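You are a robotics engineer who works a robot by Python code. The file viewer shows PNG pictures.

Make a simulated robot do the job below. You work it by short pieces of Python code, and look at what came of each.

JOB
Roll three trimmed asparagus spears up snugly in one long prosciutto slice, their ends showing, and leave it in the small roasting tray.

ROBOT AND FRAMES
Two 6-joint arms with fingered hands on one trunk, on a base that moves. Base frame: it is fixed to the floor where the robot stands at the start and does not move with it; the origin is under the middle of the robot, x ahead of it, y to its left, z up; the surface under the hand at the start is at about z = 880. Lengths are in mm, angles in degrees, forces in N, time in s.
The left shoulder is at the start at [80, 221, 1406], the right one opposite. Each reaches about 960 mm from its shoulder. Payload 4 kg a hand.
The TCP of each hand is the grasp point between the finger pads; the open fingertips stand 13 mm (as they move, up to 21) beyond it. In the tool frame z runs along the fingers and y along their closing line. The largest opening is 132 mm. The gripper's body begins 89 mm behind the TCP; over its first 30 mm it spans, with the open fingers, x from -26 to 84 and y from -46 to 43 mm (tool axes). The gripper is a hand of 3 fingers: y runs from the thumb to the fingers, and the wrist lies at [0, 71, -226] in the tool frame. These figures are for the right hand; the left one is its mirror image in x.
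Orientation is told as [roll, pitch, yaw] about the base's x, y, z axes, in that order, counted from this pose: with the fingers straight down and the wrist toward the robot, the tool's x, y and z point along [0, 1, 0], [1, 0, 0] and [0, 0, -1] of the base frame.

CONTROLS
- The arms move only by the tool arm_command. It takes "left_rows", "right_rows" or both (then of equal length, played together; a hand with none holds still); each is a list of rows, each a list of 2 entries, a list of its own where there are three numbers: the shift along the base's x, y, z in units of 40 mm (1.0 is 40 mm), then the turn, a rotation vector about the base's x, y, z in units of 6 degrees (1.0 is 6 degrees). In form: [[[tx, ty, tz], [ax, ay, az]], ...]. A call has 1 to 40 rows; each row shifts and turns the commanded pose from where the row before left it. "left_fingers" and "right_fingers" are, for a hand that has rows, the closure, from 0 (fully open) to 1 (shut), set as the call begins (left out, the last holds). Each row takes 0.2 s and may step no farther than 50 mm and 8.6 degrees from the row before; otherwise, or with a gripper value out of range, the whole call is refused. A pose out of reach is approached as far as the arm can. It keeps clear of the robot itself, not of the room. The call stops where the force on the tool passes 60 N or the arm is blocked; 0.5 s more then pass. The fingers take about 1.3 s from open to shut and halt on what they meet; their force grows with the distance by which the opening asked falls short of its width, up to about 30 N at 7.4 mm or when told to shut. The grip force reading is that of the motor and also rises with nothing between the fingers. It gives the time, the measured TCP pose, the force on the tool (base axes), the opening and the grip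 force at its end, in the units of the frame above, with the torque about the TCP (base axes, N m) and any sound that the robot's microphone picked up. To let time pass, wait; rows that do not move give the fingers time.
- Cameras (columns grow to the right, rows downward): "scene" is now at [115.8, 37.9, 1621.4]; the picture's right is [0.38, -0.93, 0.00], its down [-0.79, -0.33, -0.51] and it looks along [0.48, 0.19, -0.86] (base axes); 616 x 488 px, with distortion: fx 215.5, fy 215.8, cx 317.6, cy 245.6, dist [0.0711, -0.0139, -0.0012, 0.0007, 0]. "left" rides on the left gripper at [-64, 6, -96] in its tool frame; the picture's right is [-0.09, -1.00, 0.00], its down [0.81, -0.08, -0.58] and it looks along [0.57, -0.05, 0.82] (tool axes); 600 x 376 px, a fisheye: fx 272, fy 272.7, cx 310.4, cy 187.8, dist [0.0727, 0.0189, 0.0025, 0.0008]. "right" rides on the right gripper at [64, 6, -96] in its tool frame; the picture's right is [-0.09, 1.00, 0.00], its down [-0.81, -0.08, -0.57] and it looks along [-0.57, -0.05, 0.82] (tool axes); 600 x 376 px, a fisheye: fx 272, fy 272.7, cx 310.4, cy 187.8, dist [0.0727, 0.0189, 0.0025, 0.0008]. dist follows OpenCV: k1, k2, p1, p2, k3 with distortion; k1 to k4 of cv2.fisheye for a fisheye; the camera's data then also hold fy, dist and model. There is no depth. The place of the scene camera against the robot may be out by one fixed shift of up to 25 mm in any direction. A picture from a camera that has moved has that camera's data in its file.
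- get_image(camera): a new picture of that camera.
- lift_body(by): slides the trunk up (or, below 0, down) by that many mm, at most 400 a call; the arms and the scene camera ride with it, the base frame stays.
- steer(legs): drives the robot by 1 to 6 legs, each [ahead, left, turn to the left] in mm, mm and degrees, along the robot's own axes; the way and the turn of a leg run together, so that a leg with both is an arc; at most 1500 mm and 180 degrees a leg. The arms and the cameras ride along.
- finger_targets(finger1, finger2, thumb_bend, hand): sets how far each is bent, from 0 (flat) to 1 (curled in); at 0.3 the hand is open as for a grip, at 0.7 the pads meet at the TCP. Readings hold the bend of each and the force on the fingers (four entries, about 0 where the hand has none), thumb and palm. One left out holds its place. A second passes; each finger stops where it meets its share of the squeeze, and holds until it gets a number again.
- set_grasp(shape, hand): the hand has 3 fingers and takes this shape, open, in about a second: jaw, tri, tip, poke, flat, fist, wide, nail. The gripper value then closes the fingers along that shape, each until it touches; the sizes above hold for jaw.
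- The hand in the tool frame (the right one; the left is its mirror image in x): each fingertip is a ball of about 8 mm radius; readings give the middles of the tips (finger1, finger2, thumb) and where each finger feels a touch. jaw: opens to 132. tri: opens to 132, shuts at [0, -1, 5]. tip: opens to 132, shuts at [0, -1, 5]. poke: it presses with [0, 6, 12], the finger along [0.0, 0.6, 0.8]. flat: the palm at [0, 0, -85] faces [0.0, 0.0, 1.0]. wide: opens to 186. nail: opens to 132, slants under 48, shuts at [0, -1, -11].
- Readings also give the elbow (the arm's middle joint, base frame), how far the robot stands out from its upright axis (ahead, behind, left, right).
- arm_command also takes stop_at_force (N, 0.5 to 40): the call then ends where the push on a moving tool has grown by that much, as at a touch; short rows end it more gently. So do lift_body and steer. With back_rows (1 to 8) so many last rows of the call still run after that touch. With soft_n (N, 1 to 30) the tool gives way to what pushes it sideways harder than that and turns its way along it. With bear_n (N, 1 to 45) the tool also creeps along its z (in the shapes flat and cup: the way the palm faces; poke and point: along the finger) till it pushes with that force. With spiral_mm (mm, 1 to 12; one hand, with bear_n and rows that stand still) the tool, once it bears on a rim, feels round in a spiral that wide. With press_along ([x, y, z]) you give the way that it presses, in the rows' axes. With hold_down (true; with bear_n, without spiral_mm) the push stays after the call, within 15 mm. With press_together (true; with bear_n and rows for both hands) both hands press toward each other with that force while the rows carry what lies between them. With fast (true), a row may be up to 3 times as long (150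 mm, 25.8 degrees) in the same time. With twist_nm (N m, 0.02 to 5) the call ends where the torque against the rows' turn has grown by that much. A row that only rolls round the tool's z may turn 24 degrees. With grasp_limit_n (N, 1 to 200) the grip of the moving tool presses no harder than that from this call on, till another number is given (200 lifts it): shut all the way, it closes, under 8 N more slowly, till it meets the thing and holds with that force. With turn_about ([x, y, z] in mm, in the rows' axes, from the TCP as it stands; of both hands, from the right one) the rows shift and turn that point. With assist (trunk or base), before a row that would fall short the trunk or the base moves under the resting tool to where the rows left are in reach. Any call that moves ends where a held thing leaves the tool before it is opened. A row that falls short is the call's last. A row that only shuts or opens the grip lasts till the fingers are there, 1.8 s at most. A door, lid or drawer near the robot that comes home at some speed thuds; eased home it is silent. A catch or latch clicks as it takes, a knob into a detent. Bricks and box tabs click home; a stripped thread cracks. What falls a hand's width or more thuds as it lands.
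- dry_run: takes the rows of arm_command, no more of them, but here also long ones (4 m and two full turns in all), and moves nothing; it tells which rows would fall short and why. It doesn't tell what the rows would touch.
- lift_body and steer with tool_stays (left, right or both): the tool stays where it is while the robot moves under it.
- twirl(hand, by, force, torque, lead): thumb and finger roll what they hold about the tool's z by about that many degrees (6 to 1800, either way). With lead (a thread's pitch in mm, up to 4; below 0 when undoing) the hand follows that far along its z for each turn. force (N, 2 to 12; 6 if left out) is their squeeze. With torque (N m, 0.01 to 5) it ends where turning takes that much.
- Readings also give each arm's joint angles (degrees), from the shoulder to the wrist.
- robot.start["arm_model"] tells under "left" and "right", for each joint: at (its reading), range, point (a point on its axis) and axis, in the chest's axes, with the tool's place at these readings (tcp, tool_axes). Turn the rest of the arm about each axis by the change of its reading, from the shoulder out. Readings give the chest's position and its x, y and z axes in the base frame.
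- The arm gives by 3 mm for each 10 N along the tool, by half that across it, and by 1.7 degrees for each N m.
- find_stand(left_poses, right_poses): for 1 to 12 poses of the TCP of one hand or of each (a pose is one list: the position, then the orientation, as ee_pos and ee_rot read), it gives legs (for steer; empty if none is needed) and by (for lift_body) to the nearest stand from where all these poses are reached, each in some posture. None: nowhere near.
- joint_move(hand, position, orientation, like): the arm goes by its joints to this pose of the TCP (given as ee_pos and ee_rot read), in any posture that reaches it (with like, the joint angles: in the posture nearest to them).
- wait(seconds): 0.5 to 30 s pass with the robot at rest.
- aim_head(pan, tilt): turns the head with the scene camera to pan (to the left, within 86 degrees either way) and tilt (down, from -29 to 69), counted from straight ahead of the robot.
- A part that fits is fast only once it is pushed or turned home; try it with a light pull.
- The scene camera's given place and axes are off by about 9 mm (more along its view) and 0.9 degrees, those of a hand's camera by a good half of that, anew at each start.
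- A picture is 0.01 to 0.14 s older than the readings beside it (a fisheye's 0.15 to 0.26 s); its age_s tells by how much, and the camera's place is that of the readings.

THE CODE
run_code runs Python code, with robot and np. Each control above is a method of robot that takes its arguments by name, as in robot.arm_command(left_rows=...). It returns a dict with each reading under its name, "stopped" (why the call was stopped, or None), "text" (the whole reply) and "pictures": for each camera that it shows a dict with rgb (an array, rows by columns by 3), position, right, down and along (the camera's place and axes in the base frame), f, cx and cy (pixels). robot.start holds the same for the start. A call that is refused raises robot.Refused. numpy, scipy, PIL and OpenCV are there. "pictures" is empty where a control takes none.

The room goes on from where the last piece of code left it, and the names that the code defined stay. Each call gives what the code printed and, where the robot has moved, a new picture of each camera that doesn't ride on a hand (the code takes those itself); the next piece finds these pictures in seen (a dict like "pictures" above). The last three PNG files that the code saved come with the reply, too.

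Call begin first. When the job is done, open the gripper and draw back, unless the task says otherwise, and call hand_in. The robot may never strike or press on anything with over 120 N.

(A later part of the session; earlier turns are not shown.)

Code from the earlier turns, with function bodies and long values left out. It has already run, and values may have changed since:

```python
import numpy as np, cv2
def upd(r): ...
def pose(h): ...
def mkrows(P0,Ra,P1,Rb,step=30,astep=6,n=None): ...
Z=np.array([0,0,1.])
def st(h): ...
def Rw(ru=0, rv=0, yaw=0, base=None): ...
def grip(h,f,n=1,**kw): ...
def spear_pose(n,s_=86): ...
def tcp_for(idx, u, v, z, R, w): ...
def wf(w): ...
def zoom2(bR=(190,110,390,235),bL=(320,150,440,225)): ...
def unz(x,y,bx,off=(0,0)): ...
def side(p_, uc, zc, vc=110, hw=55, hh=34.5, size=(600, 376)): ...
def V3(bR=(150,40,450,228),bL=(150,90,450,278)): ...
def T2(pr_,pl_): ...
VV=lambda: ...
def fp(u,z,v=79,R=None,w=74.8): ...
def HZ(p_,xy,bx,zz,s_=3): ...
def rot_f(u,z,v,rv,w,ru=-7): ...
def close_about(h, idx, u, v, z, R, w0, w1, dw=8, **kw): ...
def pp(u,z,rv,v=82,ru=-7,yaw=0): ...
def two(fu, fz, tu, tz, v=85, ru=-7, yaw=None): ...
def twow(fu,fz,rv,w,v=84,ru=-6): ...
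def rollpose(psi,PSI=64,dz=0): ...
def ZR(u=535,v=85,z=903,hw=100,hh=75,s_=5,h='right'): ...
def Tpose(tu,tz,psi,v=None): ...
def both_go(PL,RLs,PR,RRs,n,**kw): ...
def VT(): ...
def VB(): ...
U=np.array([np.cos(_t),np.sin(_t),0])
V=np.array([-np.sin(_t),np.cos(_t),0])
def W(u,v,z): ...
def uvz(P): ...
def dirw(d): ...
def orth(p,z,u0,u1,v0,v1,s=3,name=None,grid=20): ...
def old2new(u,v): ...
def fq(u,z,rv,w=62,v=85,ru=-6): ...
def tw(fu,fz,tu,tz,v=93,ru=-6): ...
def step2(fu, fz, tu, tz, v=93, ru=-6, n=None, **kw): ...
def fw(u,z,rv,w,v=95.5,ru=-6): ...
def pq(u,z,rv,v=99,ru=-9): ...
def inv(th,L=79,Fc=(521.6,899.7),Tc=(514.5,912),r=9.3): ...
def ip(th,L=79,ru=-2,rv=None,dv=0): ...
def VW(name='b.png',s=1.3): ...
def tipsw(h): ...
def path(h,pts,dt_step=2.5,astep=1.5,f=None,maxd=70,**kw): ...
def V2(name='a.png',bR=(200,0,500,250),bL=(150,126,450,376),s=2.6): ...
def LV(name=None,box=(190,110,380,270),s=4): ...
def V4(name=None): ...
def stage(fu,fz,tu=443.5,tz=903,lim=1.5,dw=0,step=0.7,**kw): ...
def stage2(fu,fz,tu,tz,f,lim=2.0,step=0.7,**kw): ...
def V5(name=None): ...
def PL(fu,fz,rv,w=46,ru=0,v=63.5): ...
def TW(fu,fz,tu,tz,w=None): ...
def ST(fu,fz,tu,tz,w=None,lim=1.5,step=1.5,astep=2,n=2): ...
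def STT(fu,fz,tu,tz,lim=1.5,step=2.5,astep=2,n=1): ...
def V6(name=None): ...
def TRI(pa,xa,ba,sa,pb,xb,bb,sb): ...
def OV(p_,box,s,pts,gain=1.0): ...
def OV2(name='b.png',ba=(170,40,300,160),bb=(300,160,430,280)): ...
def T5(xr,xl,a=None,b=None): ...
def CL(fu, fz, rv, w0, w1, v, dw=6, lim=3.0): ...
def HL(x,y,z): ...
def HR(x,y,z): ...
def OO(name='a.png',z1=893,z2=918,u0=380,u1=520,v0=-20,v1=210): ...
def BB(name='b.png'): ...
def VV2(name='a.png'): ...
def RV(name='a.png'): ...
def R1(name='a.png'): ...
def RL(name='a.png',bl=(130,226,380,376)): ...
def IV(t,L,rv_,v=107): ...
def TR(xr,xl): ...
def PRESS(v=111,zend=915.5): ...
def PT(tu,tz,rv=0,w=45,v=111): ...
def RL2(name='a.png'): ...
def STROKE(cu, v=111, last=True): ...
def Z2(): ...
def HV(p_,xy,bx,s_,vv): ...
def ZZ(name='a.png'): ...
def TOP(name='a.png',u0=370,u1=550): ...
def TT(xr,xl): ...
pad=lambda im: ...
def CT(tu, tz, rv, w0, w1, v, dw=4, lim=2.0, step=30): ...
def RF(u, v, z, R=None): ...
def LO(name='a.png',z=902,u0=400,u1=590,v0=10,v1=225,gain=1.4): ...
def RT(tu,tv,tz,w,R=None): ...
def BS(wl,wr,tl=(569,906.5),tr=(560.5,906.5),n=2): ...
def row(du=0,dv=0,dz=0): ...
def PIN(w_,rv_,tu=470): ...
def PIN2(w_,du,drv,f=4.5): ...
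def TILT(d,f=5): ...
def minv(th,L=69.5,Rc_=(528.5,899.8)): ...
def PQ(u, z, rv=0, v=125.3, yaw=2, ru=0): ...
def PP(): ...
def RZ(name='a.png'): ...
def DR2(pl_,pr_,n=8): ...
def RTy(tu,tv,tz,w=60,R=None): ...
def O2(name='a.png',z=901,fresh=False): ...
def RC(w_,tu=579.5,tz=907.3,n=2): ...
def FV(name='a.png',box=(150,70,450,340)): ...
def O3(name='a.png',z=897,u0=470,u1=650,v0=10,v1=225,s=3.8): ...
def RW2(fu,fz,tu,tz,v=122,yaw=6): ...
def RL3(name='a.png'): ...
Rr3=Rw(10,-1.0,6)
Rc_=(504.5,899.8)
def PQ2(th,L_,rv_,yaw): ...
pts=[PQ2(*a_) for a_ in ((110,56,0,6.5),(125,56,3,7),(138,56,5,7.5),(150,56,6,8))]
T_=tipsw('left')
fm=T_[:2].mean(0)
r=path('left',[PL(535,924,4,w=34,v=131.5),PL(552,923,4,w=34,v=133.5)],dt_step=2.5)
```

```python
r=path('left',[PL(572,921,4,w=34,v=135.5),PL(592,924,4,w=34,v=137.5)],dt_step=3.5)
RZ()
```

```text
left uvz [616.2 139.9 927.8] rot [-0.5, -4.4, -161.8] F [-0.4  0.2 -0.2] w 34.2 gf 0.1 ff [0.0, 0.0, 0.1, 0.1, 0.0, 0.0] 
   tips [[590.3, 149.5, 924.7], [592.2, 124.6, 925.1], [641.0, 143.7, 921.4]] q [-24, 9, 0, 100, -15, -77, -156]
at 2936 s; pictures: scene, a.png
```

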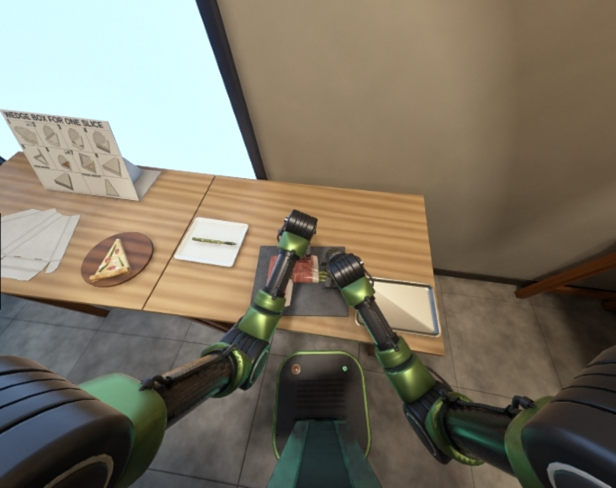

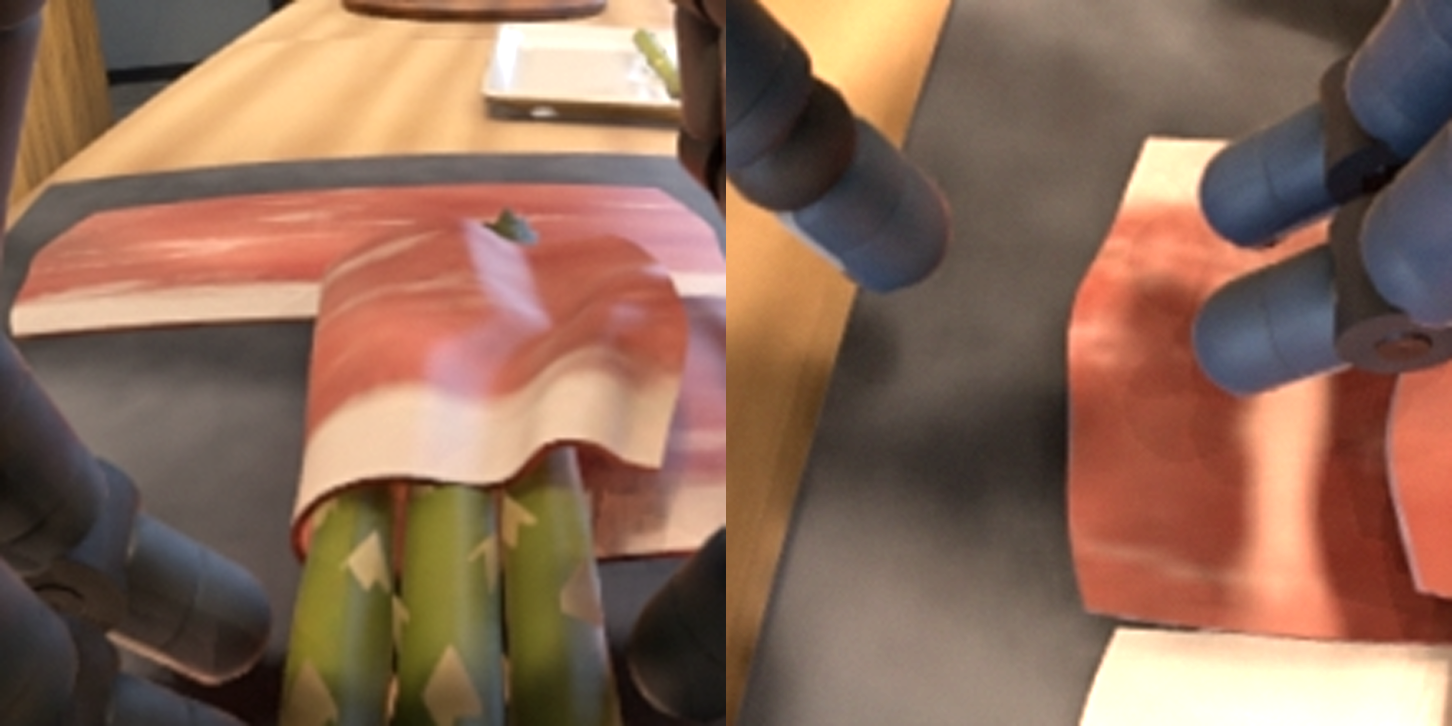

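```python
r=path('left',[(600,140,960,Rw(0,0,6)),(550,135,975,Rw(0,0,6))],dt_step=8,astep=3,f=wf(90))
O3(u0=460,u1=640,v0=0,v1=225,s=3.6,z=902); RZ('b.png')
```

```text
left uvz [551.5 135.6 974.7] rot [0.0, -0.3, -163.3] F [-0.5  0.3 -0.3] w 90.9 gf 0.0 ff [0.1, 0.0, 0.0, 0.0, 0.0, 0.1] 
   tips [[498.3, 142.6, 969.2], [499.9, 117.6, 968.4], [604.8, 141.3, 970.4]] q [-28, 0, 0, 119, -17, -83, -156]
at 2944 s; pictures: scene, a.png, b.png
```

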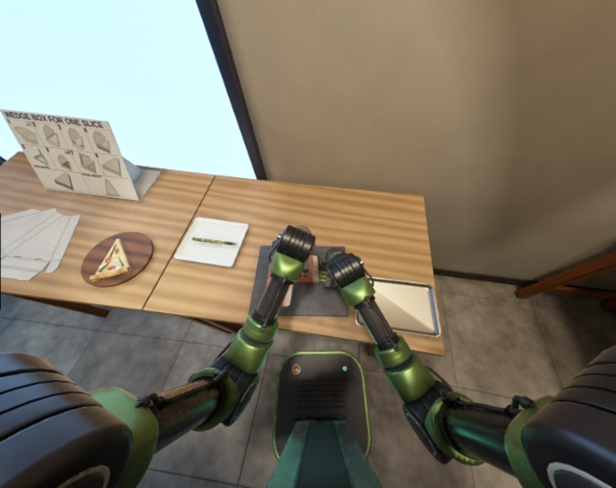

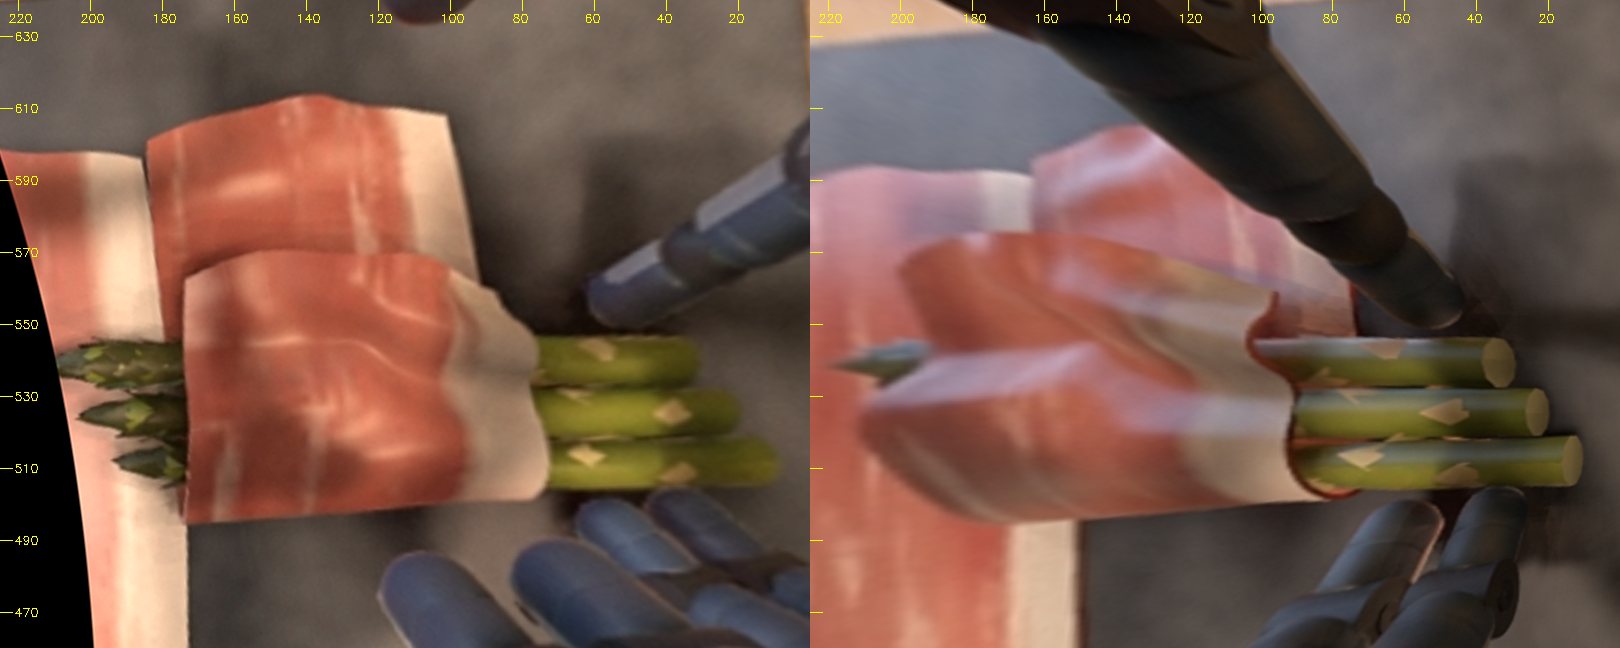

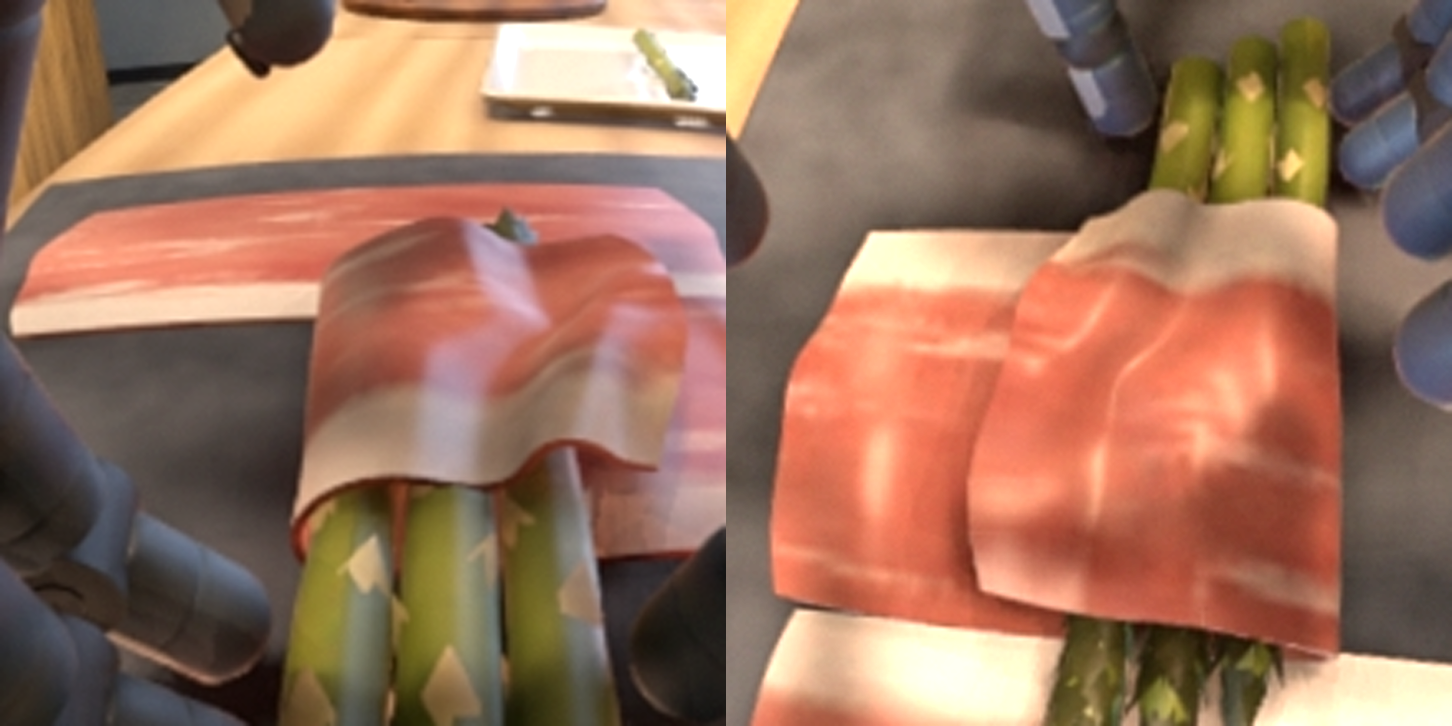

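```python
grip('right',wf(66),n=1)
c=uvz(pose('right')[0]); r=path('right',[(c[0],c[1]-8,c[2]+24,Rr3)],dt_step=6)
YL=5
r=path('left',[PL(541,945,-6,w=50,v=130)],dt_step=7,f=wf(50))
r=path('left',[PL(541,921,-6,w=50,v=130)],dt_step=3)
r=path('left',[PL(519,920.5,-6,w=50,v=128)],dt_step=2)
FV(box=(150,30,450,300))
```

```text
right uvz [524.9  41.7 931.8] rot [-10.3, 0.9, -164.0] F [-0.8 -0.1  0. ] w 66.3 gf 0.1 ff [0.0, 0.1, 0.1, 0.0, 0.0, 0.1] 
   tips [[484.9, 27.2, 923.8], [483.2, 50.1, 928.0], [566.9, 46.5, 928.4]] q [-28, -10, 0, 121, -12, -70, -147] 
left uvz [573.2 133.1 953.2] rot [0.0, 6.3, -164.8] F [-0.4 -0.5  0.1] w 48.6 gf 0.0 ff [0.0, 0.0, 0.0, 0.0, 0.1, 0.0] 
   tips [[541.4, 143.0, 944.2], [543.4, 118.6, 944.4], [604.7, 135.6, 953.3]] q [-29, -2, 0, 116, -20, -72, -154] 
left uvz [572.6 131.8 929.5] rot [-0.2, 6.3, -164.3] F [-0.7 -1.1 -0.6] w 49.9 gf 0.1 ff [0.0, 0.0, 0.0, 0.1, 0.0, 0.0] 
   tips [[540.1, 141.6, 920.7], [541.5, 116.8, 920.5], [607.5, 134.3, 928.9]] q [-29, -3, 0, 112, -21, -68, -152] 
left uvz [551.5 133.  926.4] rot [0.4, 5.6, -164.2] F [ 0.7  0.8 -0.2] w 49.9 gf 0.0 ff [0.0, 0.0, 0.0, 0.1, 0.0, 0.0] 
   tips [[518.9, 142.7, 917.9], [520.3, 117.8, 917.9], [586.3, 135.5, 925.4]] q [-30, -6, 0, 115, -21, -68, -151]
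at 2954 s; pictures: scene, a.png
```

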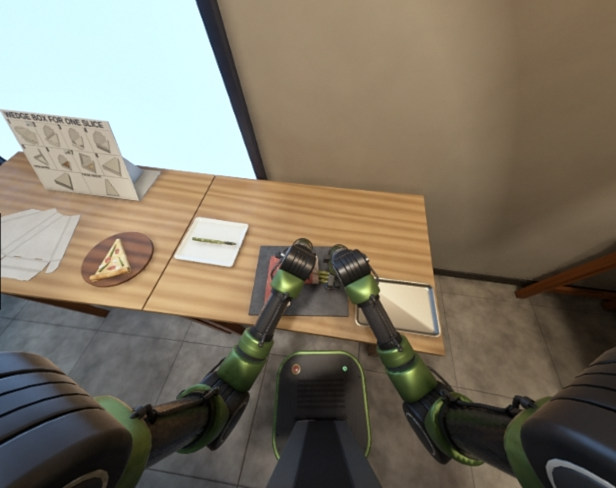

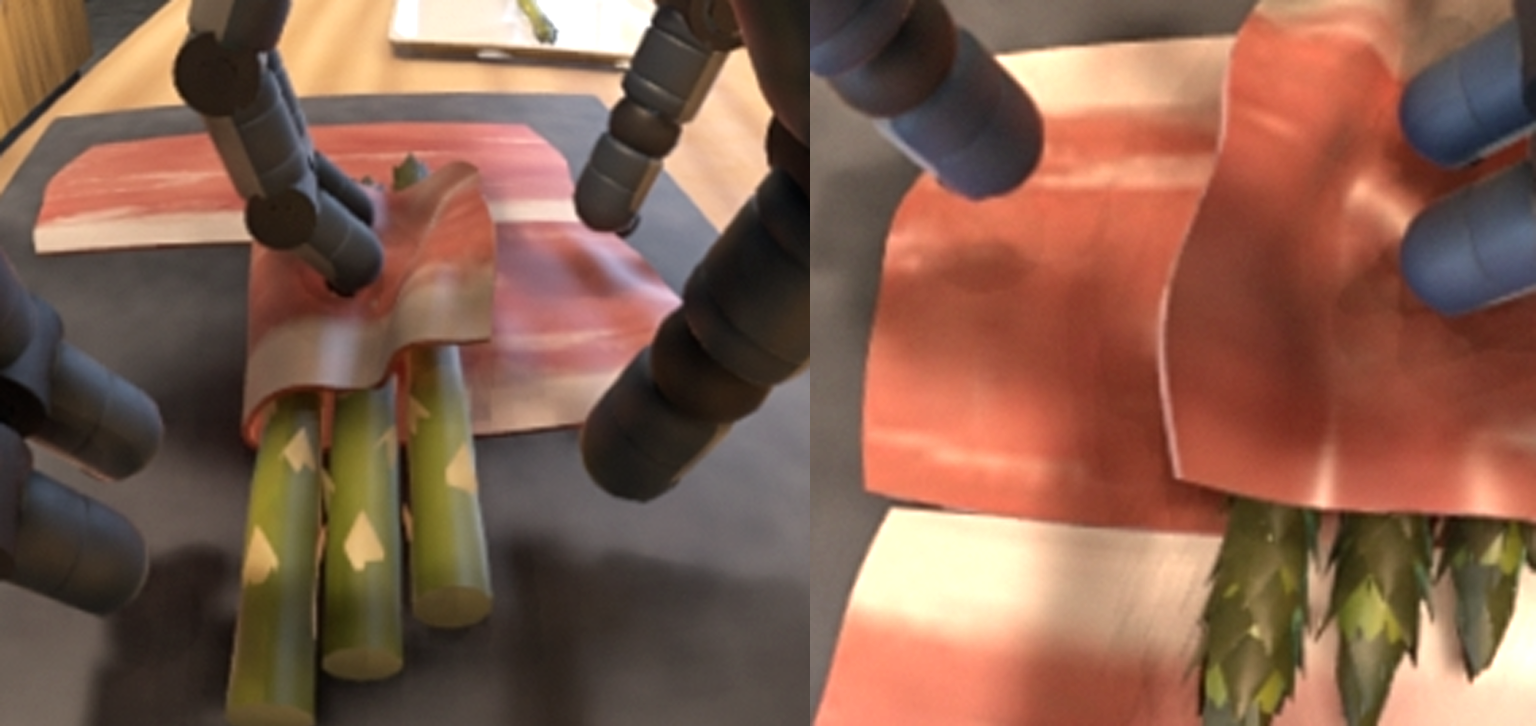

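```python
r=path('left',[PL(515,920.5,-6,w=50,v=129),PL(498,920.5,-6,w=50,v=127.5)],dt_step=2)
FV('b.png',box=(150,30,450,300))
r=path('left',[PL(498,935,-4,w=50,v=127.5),(525,135,970,Rw(0,0,5))],dt_step=5)
O3(u0=450,u1=630,v0=0,v1=225,s=3.6,z=902)
```

```text
left uvz [531.  131.1 929.5] rot [-0.2, 6.2, -164.7] F [ 0.2 -0.2 -0.1] w 49.9 gf 0.0 ff [0.1, 0.0, 0.1, 0.0, 0.1, 0.0] 
   tips [[498.6, 141.1, 920.8], [499.8, 116.2, 920.5], [565.9, 133.3, 928.9]] q [-32, -9, 0, 118, -23, -69, -150] 
left uvz [523.5 134.6 970.1] rot [0.3, 0.1, -164.4] F [0.1 0.3 0.3] w 49.9 gf 0.1 ff [0.0, 0.1, 0.0, 0.0, 0.0, 0.0] 
   tips [[490.3, 144.4, 964.7], [491.6, 119.5, 964.7], [558.1, 137.0, 965.8]] q [-30, -5, 0, 123, -18, -82, -155]
at 2960 s; pictures: scene, b.png, a.png
```

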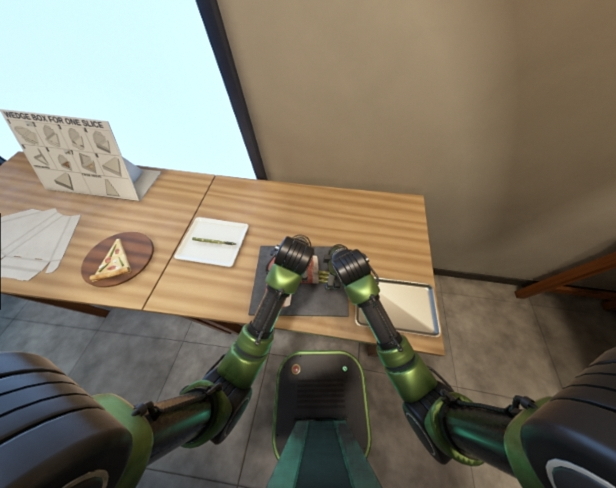

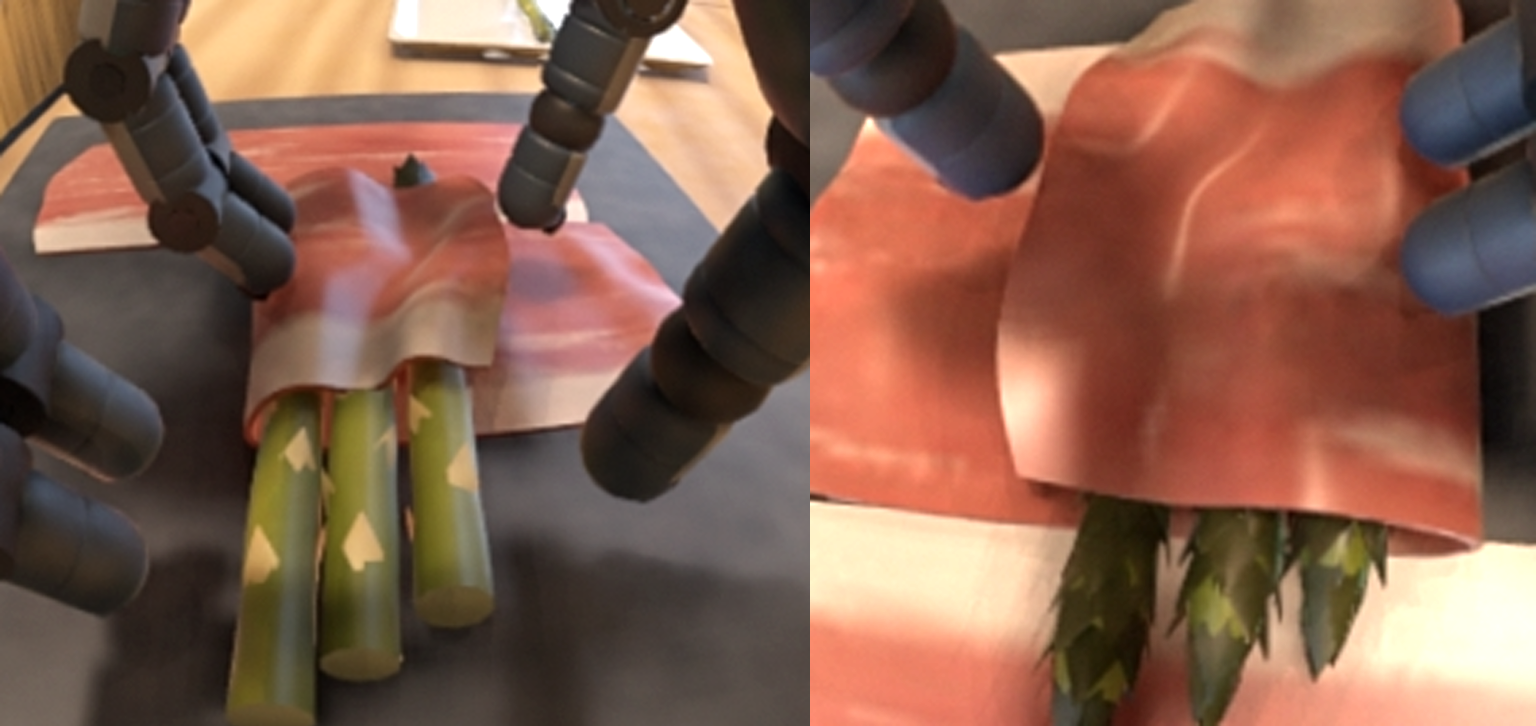

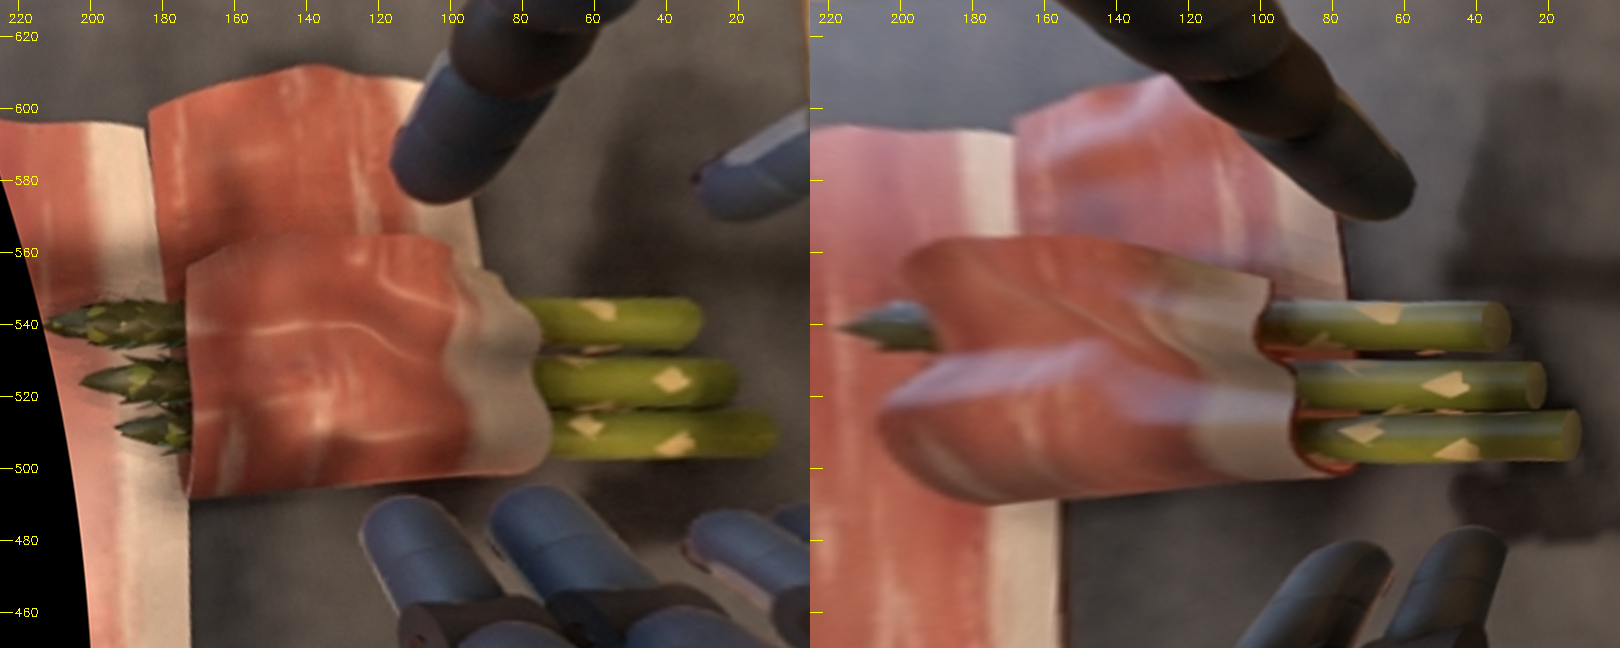

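```python
YL=7
r=path('left',[(580,141,950,Rw(0,-0.4,7))],dt_step=8,f=wf(21))
r=path('left',[PT(610,913,-0.4,w=22,v=143)],dt_step=6,f=wf(22))
r=upd(robot.wait(seconds=0.5)); T0=np.array(r['left_torque']); print(T0,r['left_ft_force'])
r=path('left',[PT(610,899,-0.4,w=22,v=143)],dt_step=2,stop_at_force=3)
r=upd(robot.arm_command(left_rows=[row()]*3,bear_n=5)); st('left')
r=upd(robot.wait(seconds=0.6)); print(r['left_torque'],r['left_ft_force'])
Rc3=Rw(5,0,20)
r=path('right',[RTy(561,64,930,64,Rc3)],dt_step=5,astep=3,f=wf(64))
r=path('right',[RTy(561,64,907,64,Rc3)],dt_step=4)
FV(box=(150,60,450,330))
```

```text
left uvz [581.6 141.2 950.9] rot [-0.5, 0.4, -162.5] F [ 0.6  0.5 -0.4] w 21.2 gf 0.0 ff [0.0, 0.0, 0.0, 0.0, 0.1, 0.1] 
   tips [[560.9, 150.7, 945.8], [564.6, 127.6, 945.9], [601.2, 143.3, 945.5]] q [-26, 2, 0, 112, -18, -77, -155] 
left uvz [590.5 139.  915.6] rot [0.1, 0.4, -162.4] F [-0.2 -0.4  0.2] w 21.7 gf 0.1 ff [0.1, 0.0, 0.0, 0.1, 0.1, 0.0] 
   tips [[569.8, 148.4, 910.3], [573.1, 125.1, 910.1], [610.1, 141.0, 910.2]] q [-26, 2, 0, 106, -17, -72, -154] 
[0.01 0.   0.  ] [1.1, -0.1, 1.2]
left uvz [592.2 141.1 908.5] rot [0.0, 0.2, -162.4] F [-0.4  0.1  1.9] w 22.0 gf 0.1 ff [0.0, 0.0, 0.1, 0.1, 0.1, 0.0] 
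   tips [[571.5, 150.5, 903.3], [574.8, 127.2, 903.0], [611.8, 143.1, 903.1]] q [-25, 2, 0, 105, -17, -70, -154] STOP stopped in row 7 (left hand): the force on the tool changed by as much as was asked; the commanded pose now lies on the row's line, as far along as the tool got
left uvz [591.9 141.  908.2] rot [0.1, 0.5, -162.4] F [-1.5  1.2  6. ] w 22.6 gf 0.1 ff [0.0, 0.1, 0.0, 0.0, 0.1, 0.1] 
   tips [[571.2, 150.4, 902.9], [574.5, 127.1, 902.7], [611.5, 143.0, 902.9]] q [-25, 2, 0, 105, -17, -70, -154] 
[0.03, 0.13, 0.0] [-1.3, 0.6, 6.0]
right uvz [525.9  49.3 935.9] rot [-5.0, 0.3, -149.6] F [ 0.3 -0.2 -0.3] w 65.0 gf 0.0 ff [0.0, 0.1, 0.1, 0.0, 0.0, 0.0] 
   tips [[492.8, 24.7, 929.8], [483.7, 47.4, 931.2], [565.5, 64.1, 932.0]] q [-29, -7, 0, 119, -7, -72, -163] 
right uvz [522.2  49.8 910.4] rot [-5.2, -0.2, -149.5] F [ 0.4 -0.5 -0.4] w 65.0 gf 0.0 ff [0.1, 0.1, 0.1, 0.1, 0.1, 0.1] 
   tips [[489.1, 25.1, 904.6], [480.0, 47.8, 906.1], [561.7, 64.6, 906.2]] q [-29, -8, 0, 116, -7, -68, -162]
at 2972 s; pictures: scene, a.png
```

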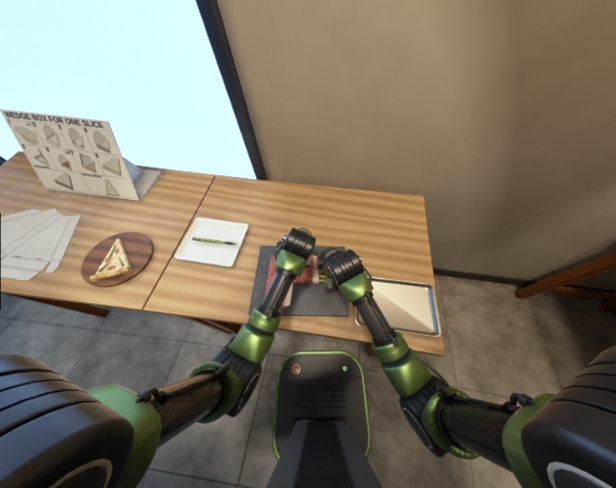

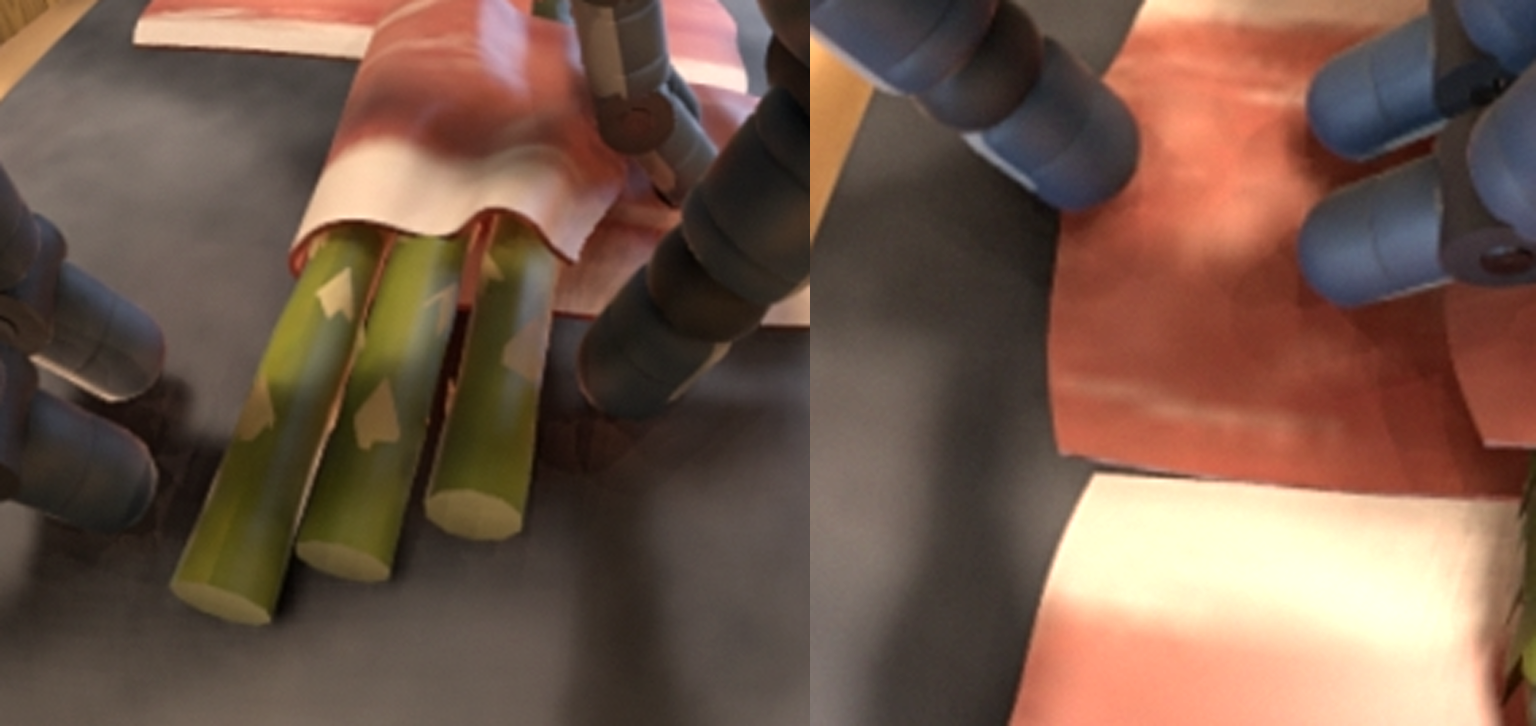

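```python
r=path('right',[RTy(555.5,66,906.5,53,Rc3)],dt_step=2,f=wf(53),grasp_limit_n=1.2)
r=path('right',[RTy(549,66,906.5,53,Rw(5,0,22)),RTy(543,65,906.5,53,Rw(5,0,24))],dt_step=1.5,astep=1)
FV(box=(150,60,450,330)); O3('b.png',u0=450,u1=630,v0=0,v1=225,s=3.6,z=902)
```

```text
right uvz [522.3  53.  911.1] rot [-5.0, 0.2, -149.1] F [ 0.6 -0.3 -0.5] w 53.3 gf 0.2 ff [0.0, 0.0, 0.0, 0.1, 0.0, 0.1] 
   tips [[493.8, 30.0, 904.9], [485.6, 52.8, 906.3], [556.3, 66.5, 907.5]] q [-30, -8, 0, 116, -7, -68, -162] 
right uvz [511.   51.8 909.7] rot [-4.9, 0.1, -145.7] F [1.4 0.1 0.1] w 54.6 gf 0.1 ff [0.2, 0.1, 0.1, 0.1, 0.6, 0.0] 
   tips [[483.9, 27.2, 903.6], [474.3, 49.5, 904.9], [544.1, 67.3, 906.0]] q [-30, -10, 0, 117, -5, -67, -165]
at 2976 s; pictures: scene, a.png, b.png
```

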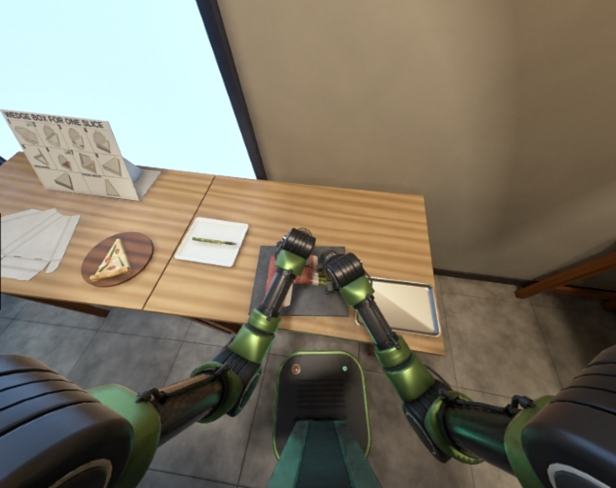

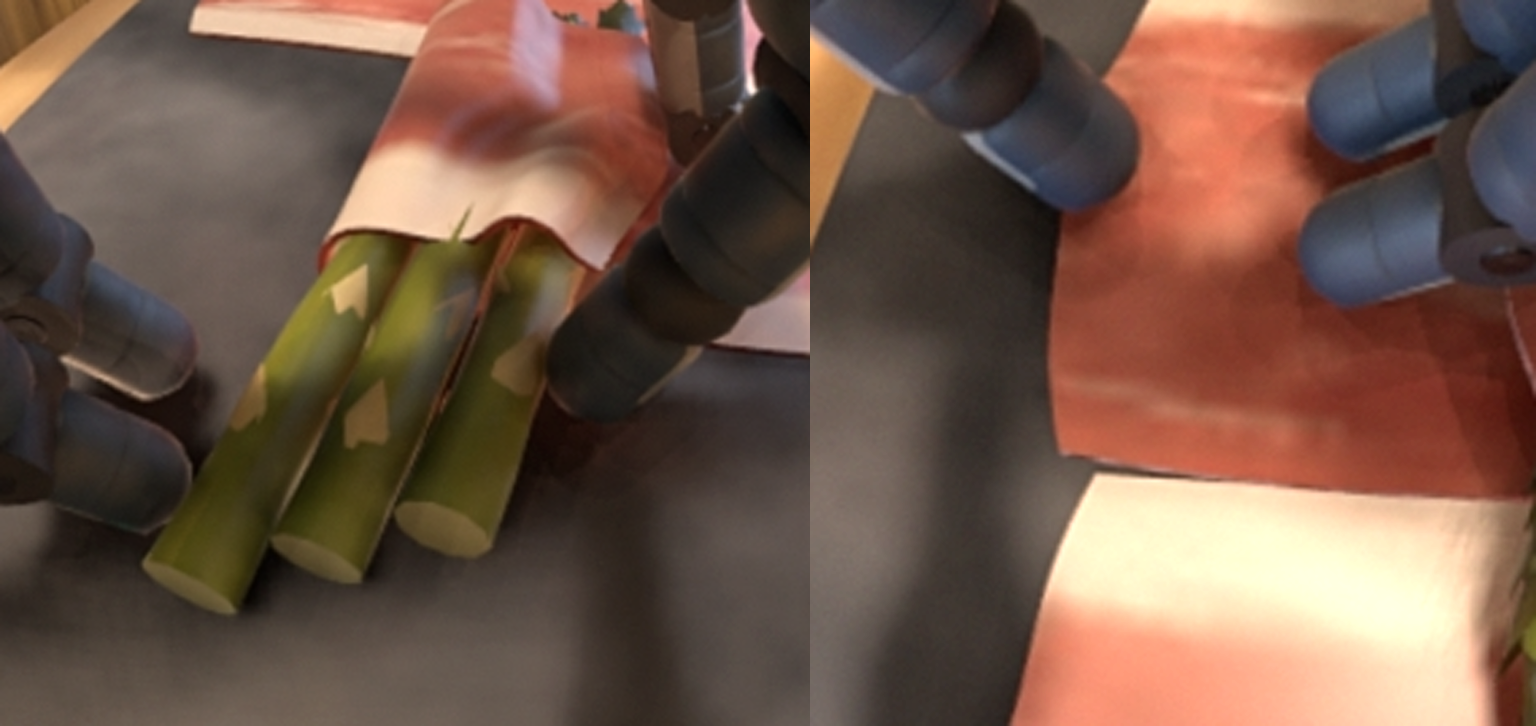

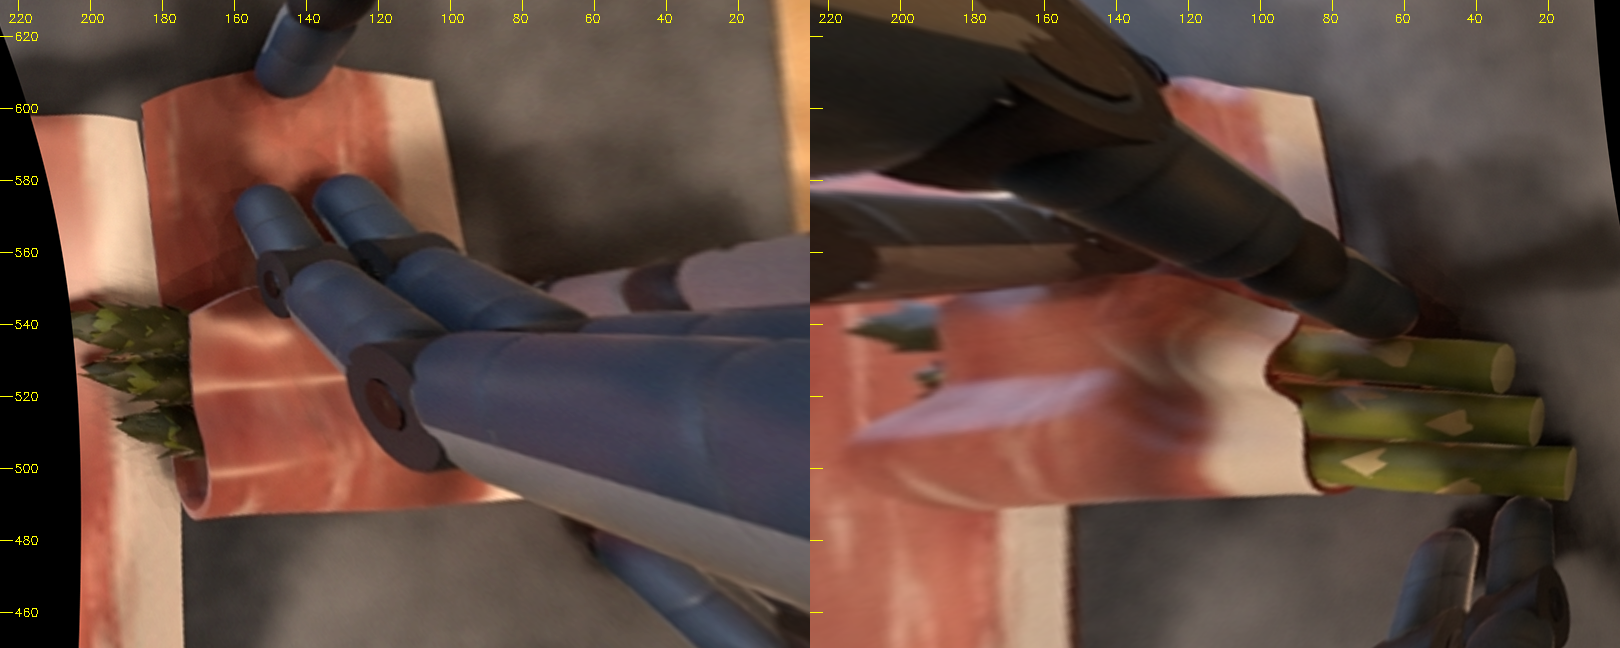

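```python
Rc3=Rw(5,0,24)
for w_ in (50,46.5):
    r=path('right',[RTy(543,66,906.5,w_,Rc3)],dt_step=1.0,astep=1,f=wf(w_),grasp_limit_n=3)
FV(box=(150,60,450,330)); O3('b.png',u0=450,u1=630,v0=0,v1=225,s=3.6,z=902)
```

```text
right uvz [512.7  51.8 910.5] rot [-4.9, 0.0, -145.3] F [ 0.2 -0.   0.4] w 49.9 gf 0.0 ff [0.1, 0.0, 0.0, 0.0, 0.2, 0.0] 
   tips [[487.7, 27.2, 904.5], [477.6, 49.6, 905.0], [543.5, 66.2, 906.2]] q [-30, -9, 0, 117, -5, -68, -166] 
right uvz [515.1  53.3 909.6] rot [-4.9, 0.0, -145.3] F [-0.2 -0.1  1.3] w 46.9 gf 0.0 ff [0.3, 0.1, 0.0, 0.0, 0.8, 0.0] 
   tips [[490.4, 30.0, 903.3], [482.5, 52.1, 905.2], [544.6, 67.2, 905.9]] q [-30, -9, 0, 116, -5, -68, -166]
at 2981 s; pictures: scene, a.png, b.png
```

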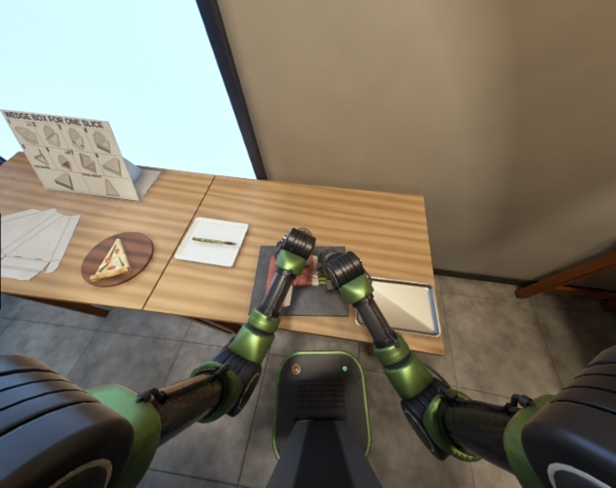

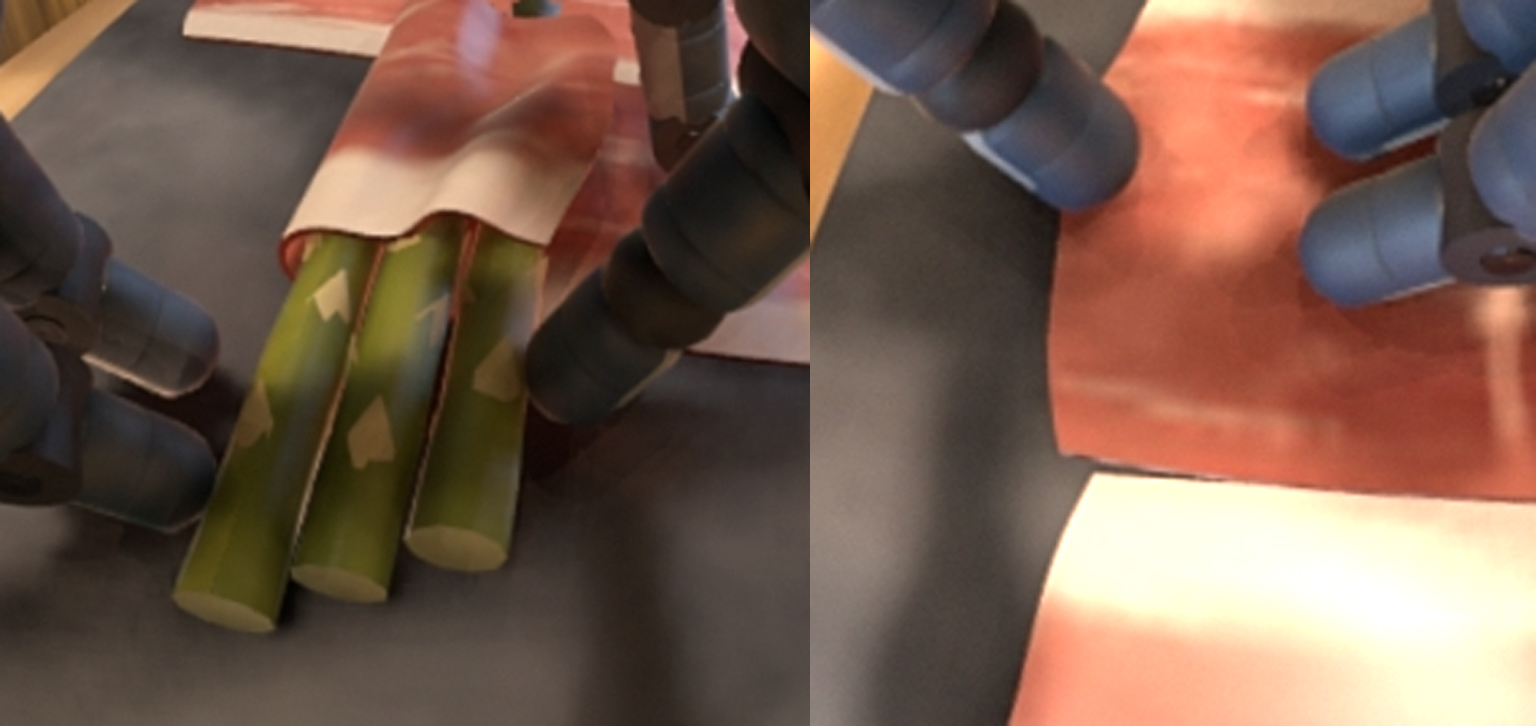

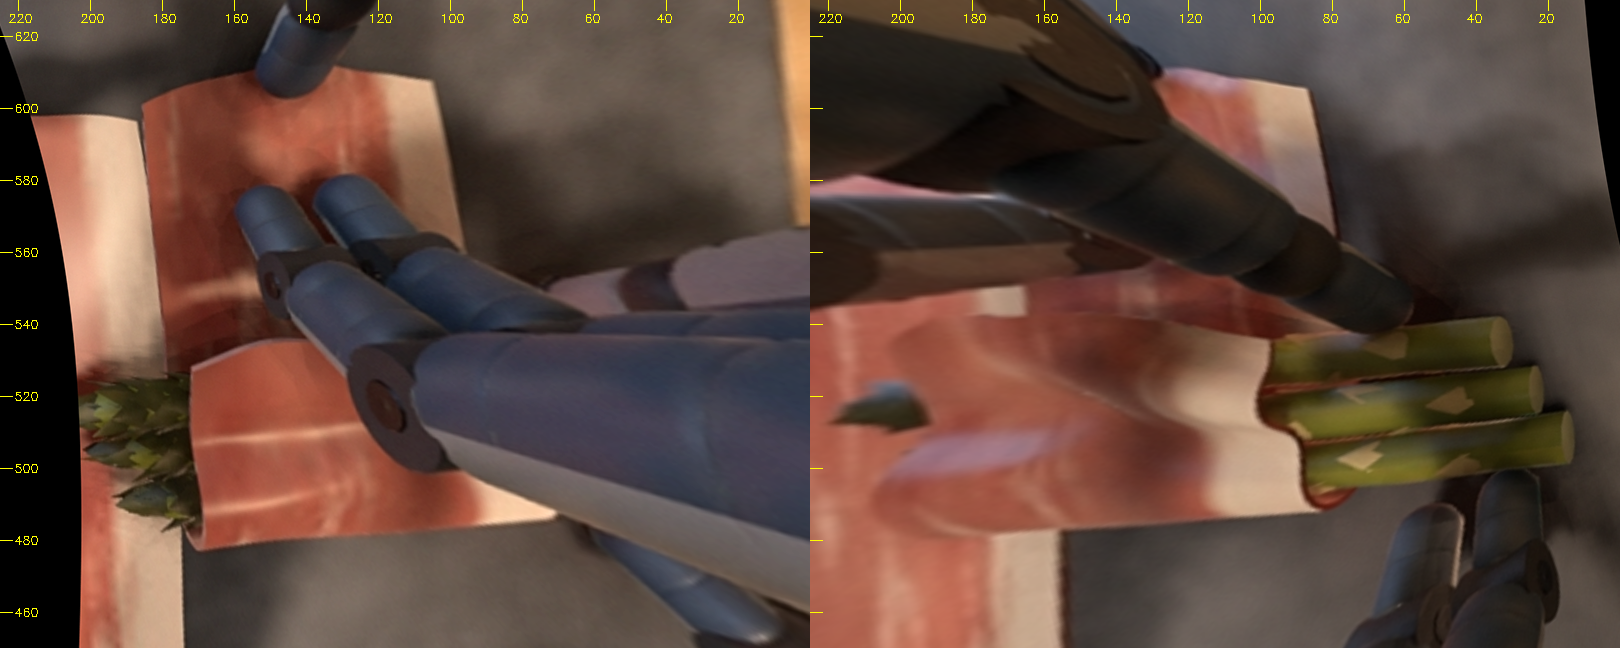

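```python
Uy=np.cos(np.radians(7))*U+np.sin(np.radians(7))*V; Vy=np.cross(Z,Uy)
def rowy(d,drv=0): return [list(map(float,Uy*d/40)),list(map(float,Vy*drv/6))]
r=upd(robot.arm_command(left_rows=[rowy(-2,0.5),rowy(-2,0.4)]+[row()]*3,bear_n=6))
r=upd(robot.wait(seconds=0.8)); print(r['left_torque'],r['left_ft_force']); st('left')
```

```text
[-0.06, 0.02, 0.01] [2.0, -0.2, 7.3]
left uvz [588.3 140.4 907.8] rot [0.2, 0.1, -162.4] F [ 1.9 -0.6  7.3] w 22.9 gf 0.0 ff [0.0, 0.0, 0.0, 0.0, 0.1, 0.1] 
   tips [[566.5, 149.3, 902.9], [570.9, 126.5, 902.4], [607.9, 142.4, 902.3]] q [-25, 2, 0, 105, -17, -70, -154]
at 2985 s; pictures: scene
```

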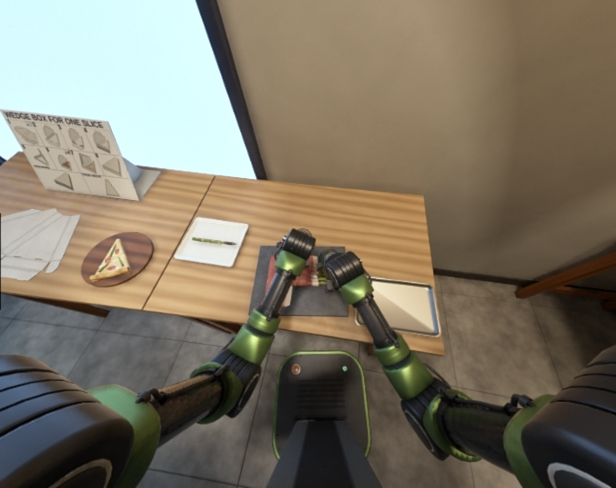

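```python
r=upd(robot.arm_command(left_rows=[row()]*5,left_fingers=1.0,bear_n=6.5,grasp_limit_n=8)); st('left'); print(r['left_torque'])
FV(box=(150,40,450,310)); O3('b.png',u0=450,u1=630,v0=0,v1=225,s=3.6,z=902)
```

```text
left uvz [587.9 139.7 908.2] rot [0.1, -0.1, -162.4] F [0.5 0.2 7.1] w 0.0 gf 6.3 ff [0.0, 0.0, 0.0, 0.1, 0.0, 0.0] 
   tips [[575.9, 149.8, 902.4], [575.7, 126.2, 902.2], [593.1, 140.8, 903.6]] q [-26, 2, 0, 105, -17, -71, -154] 
[0.01, 0.03, 0.02]
at 2989 s; pictures: scene, a.png, b.png
```

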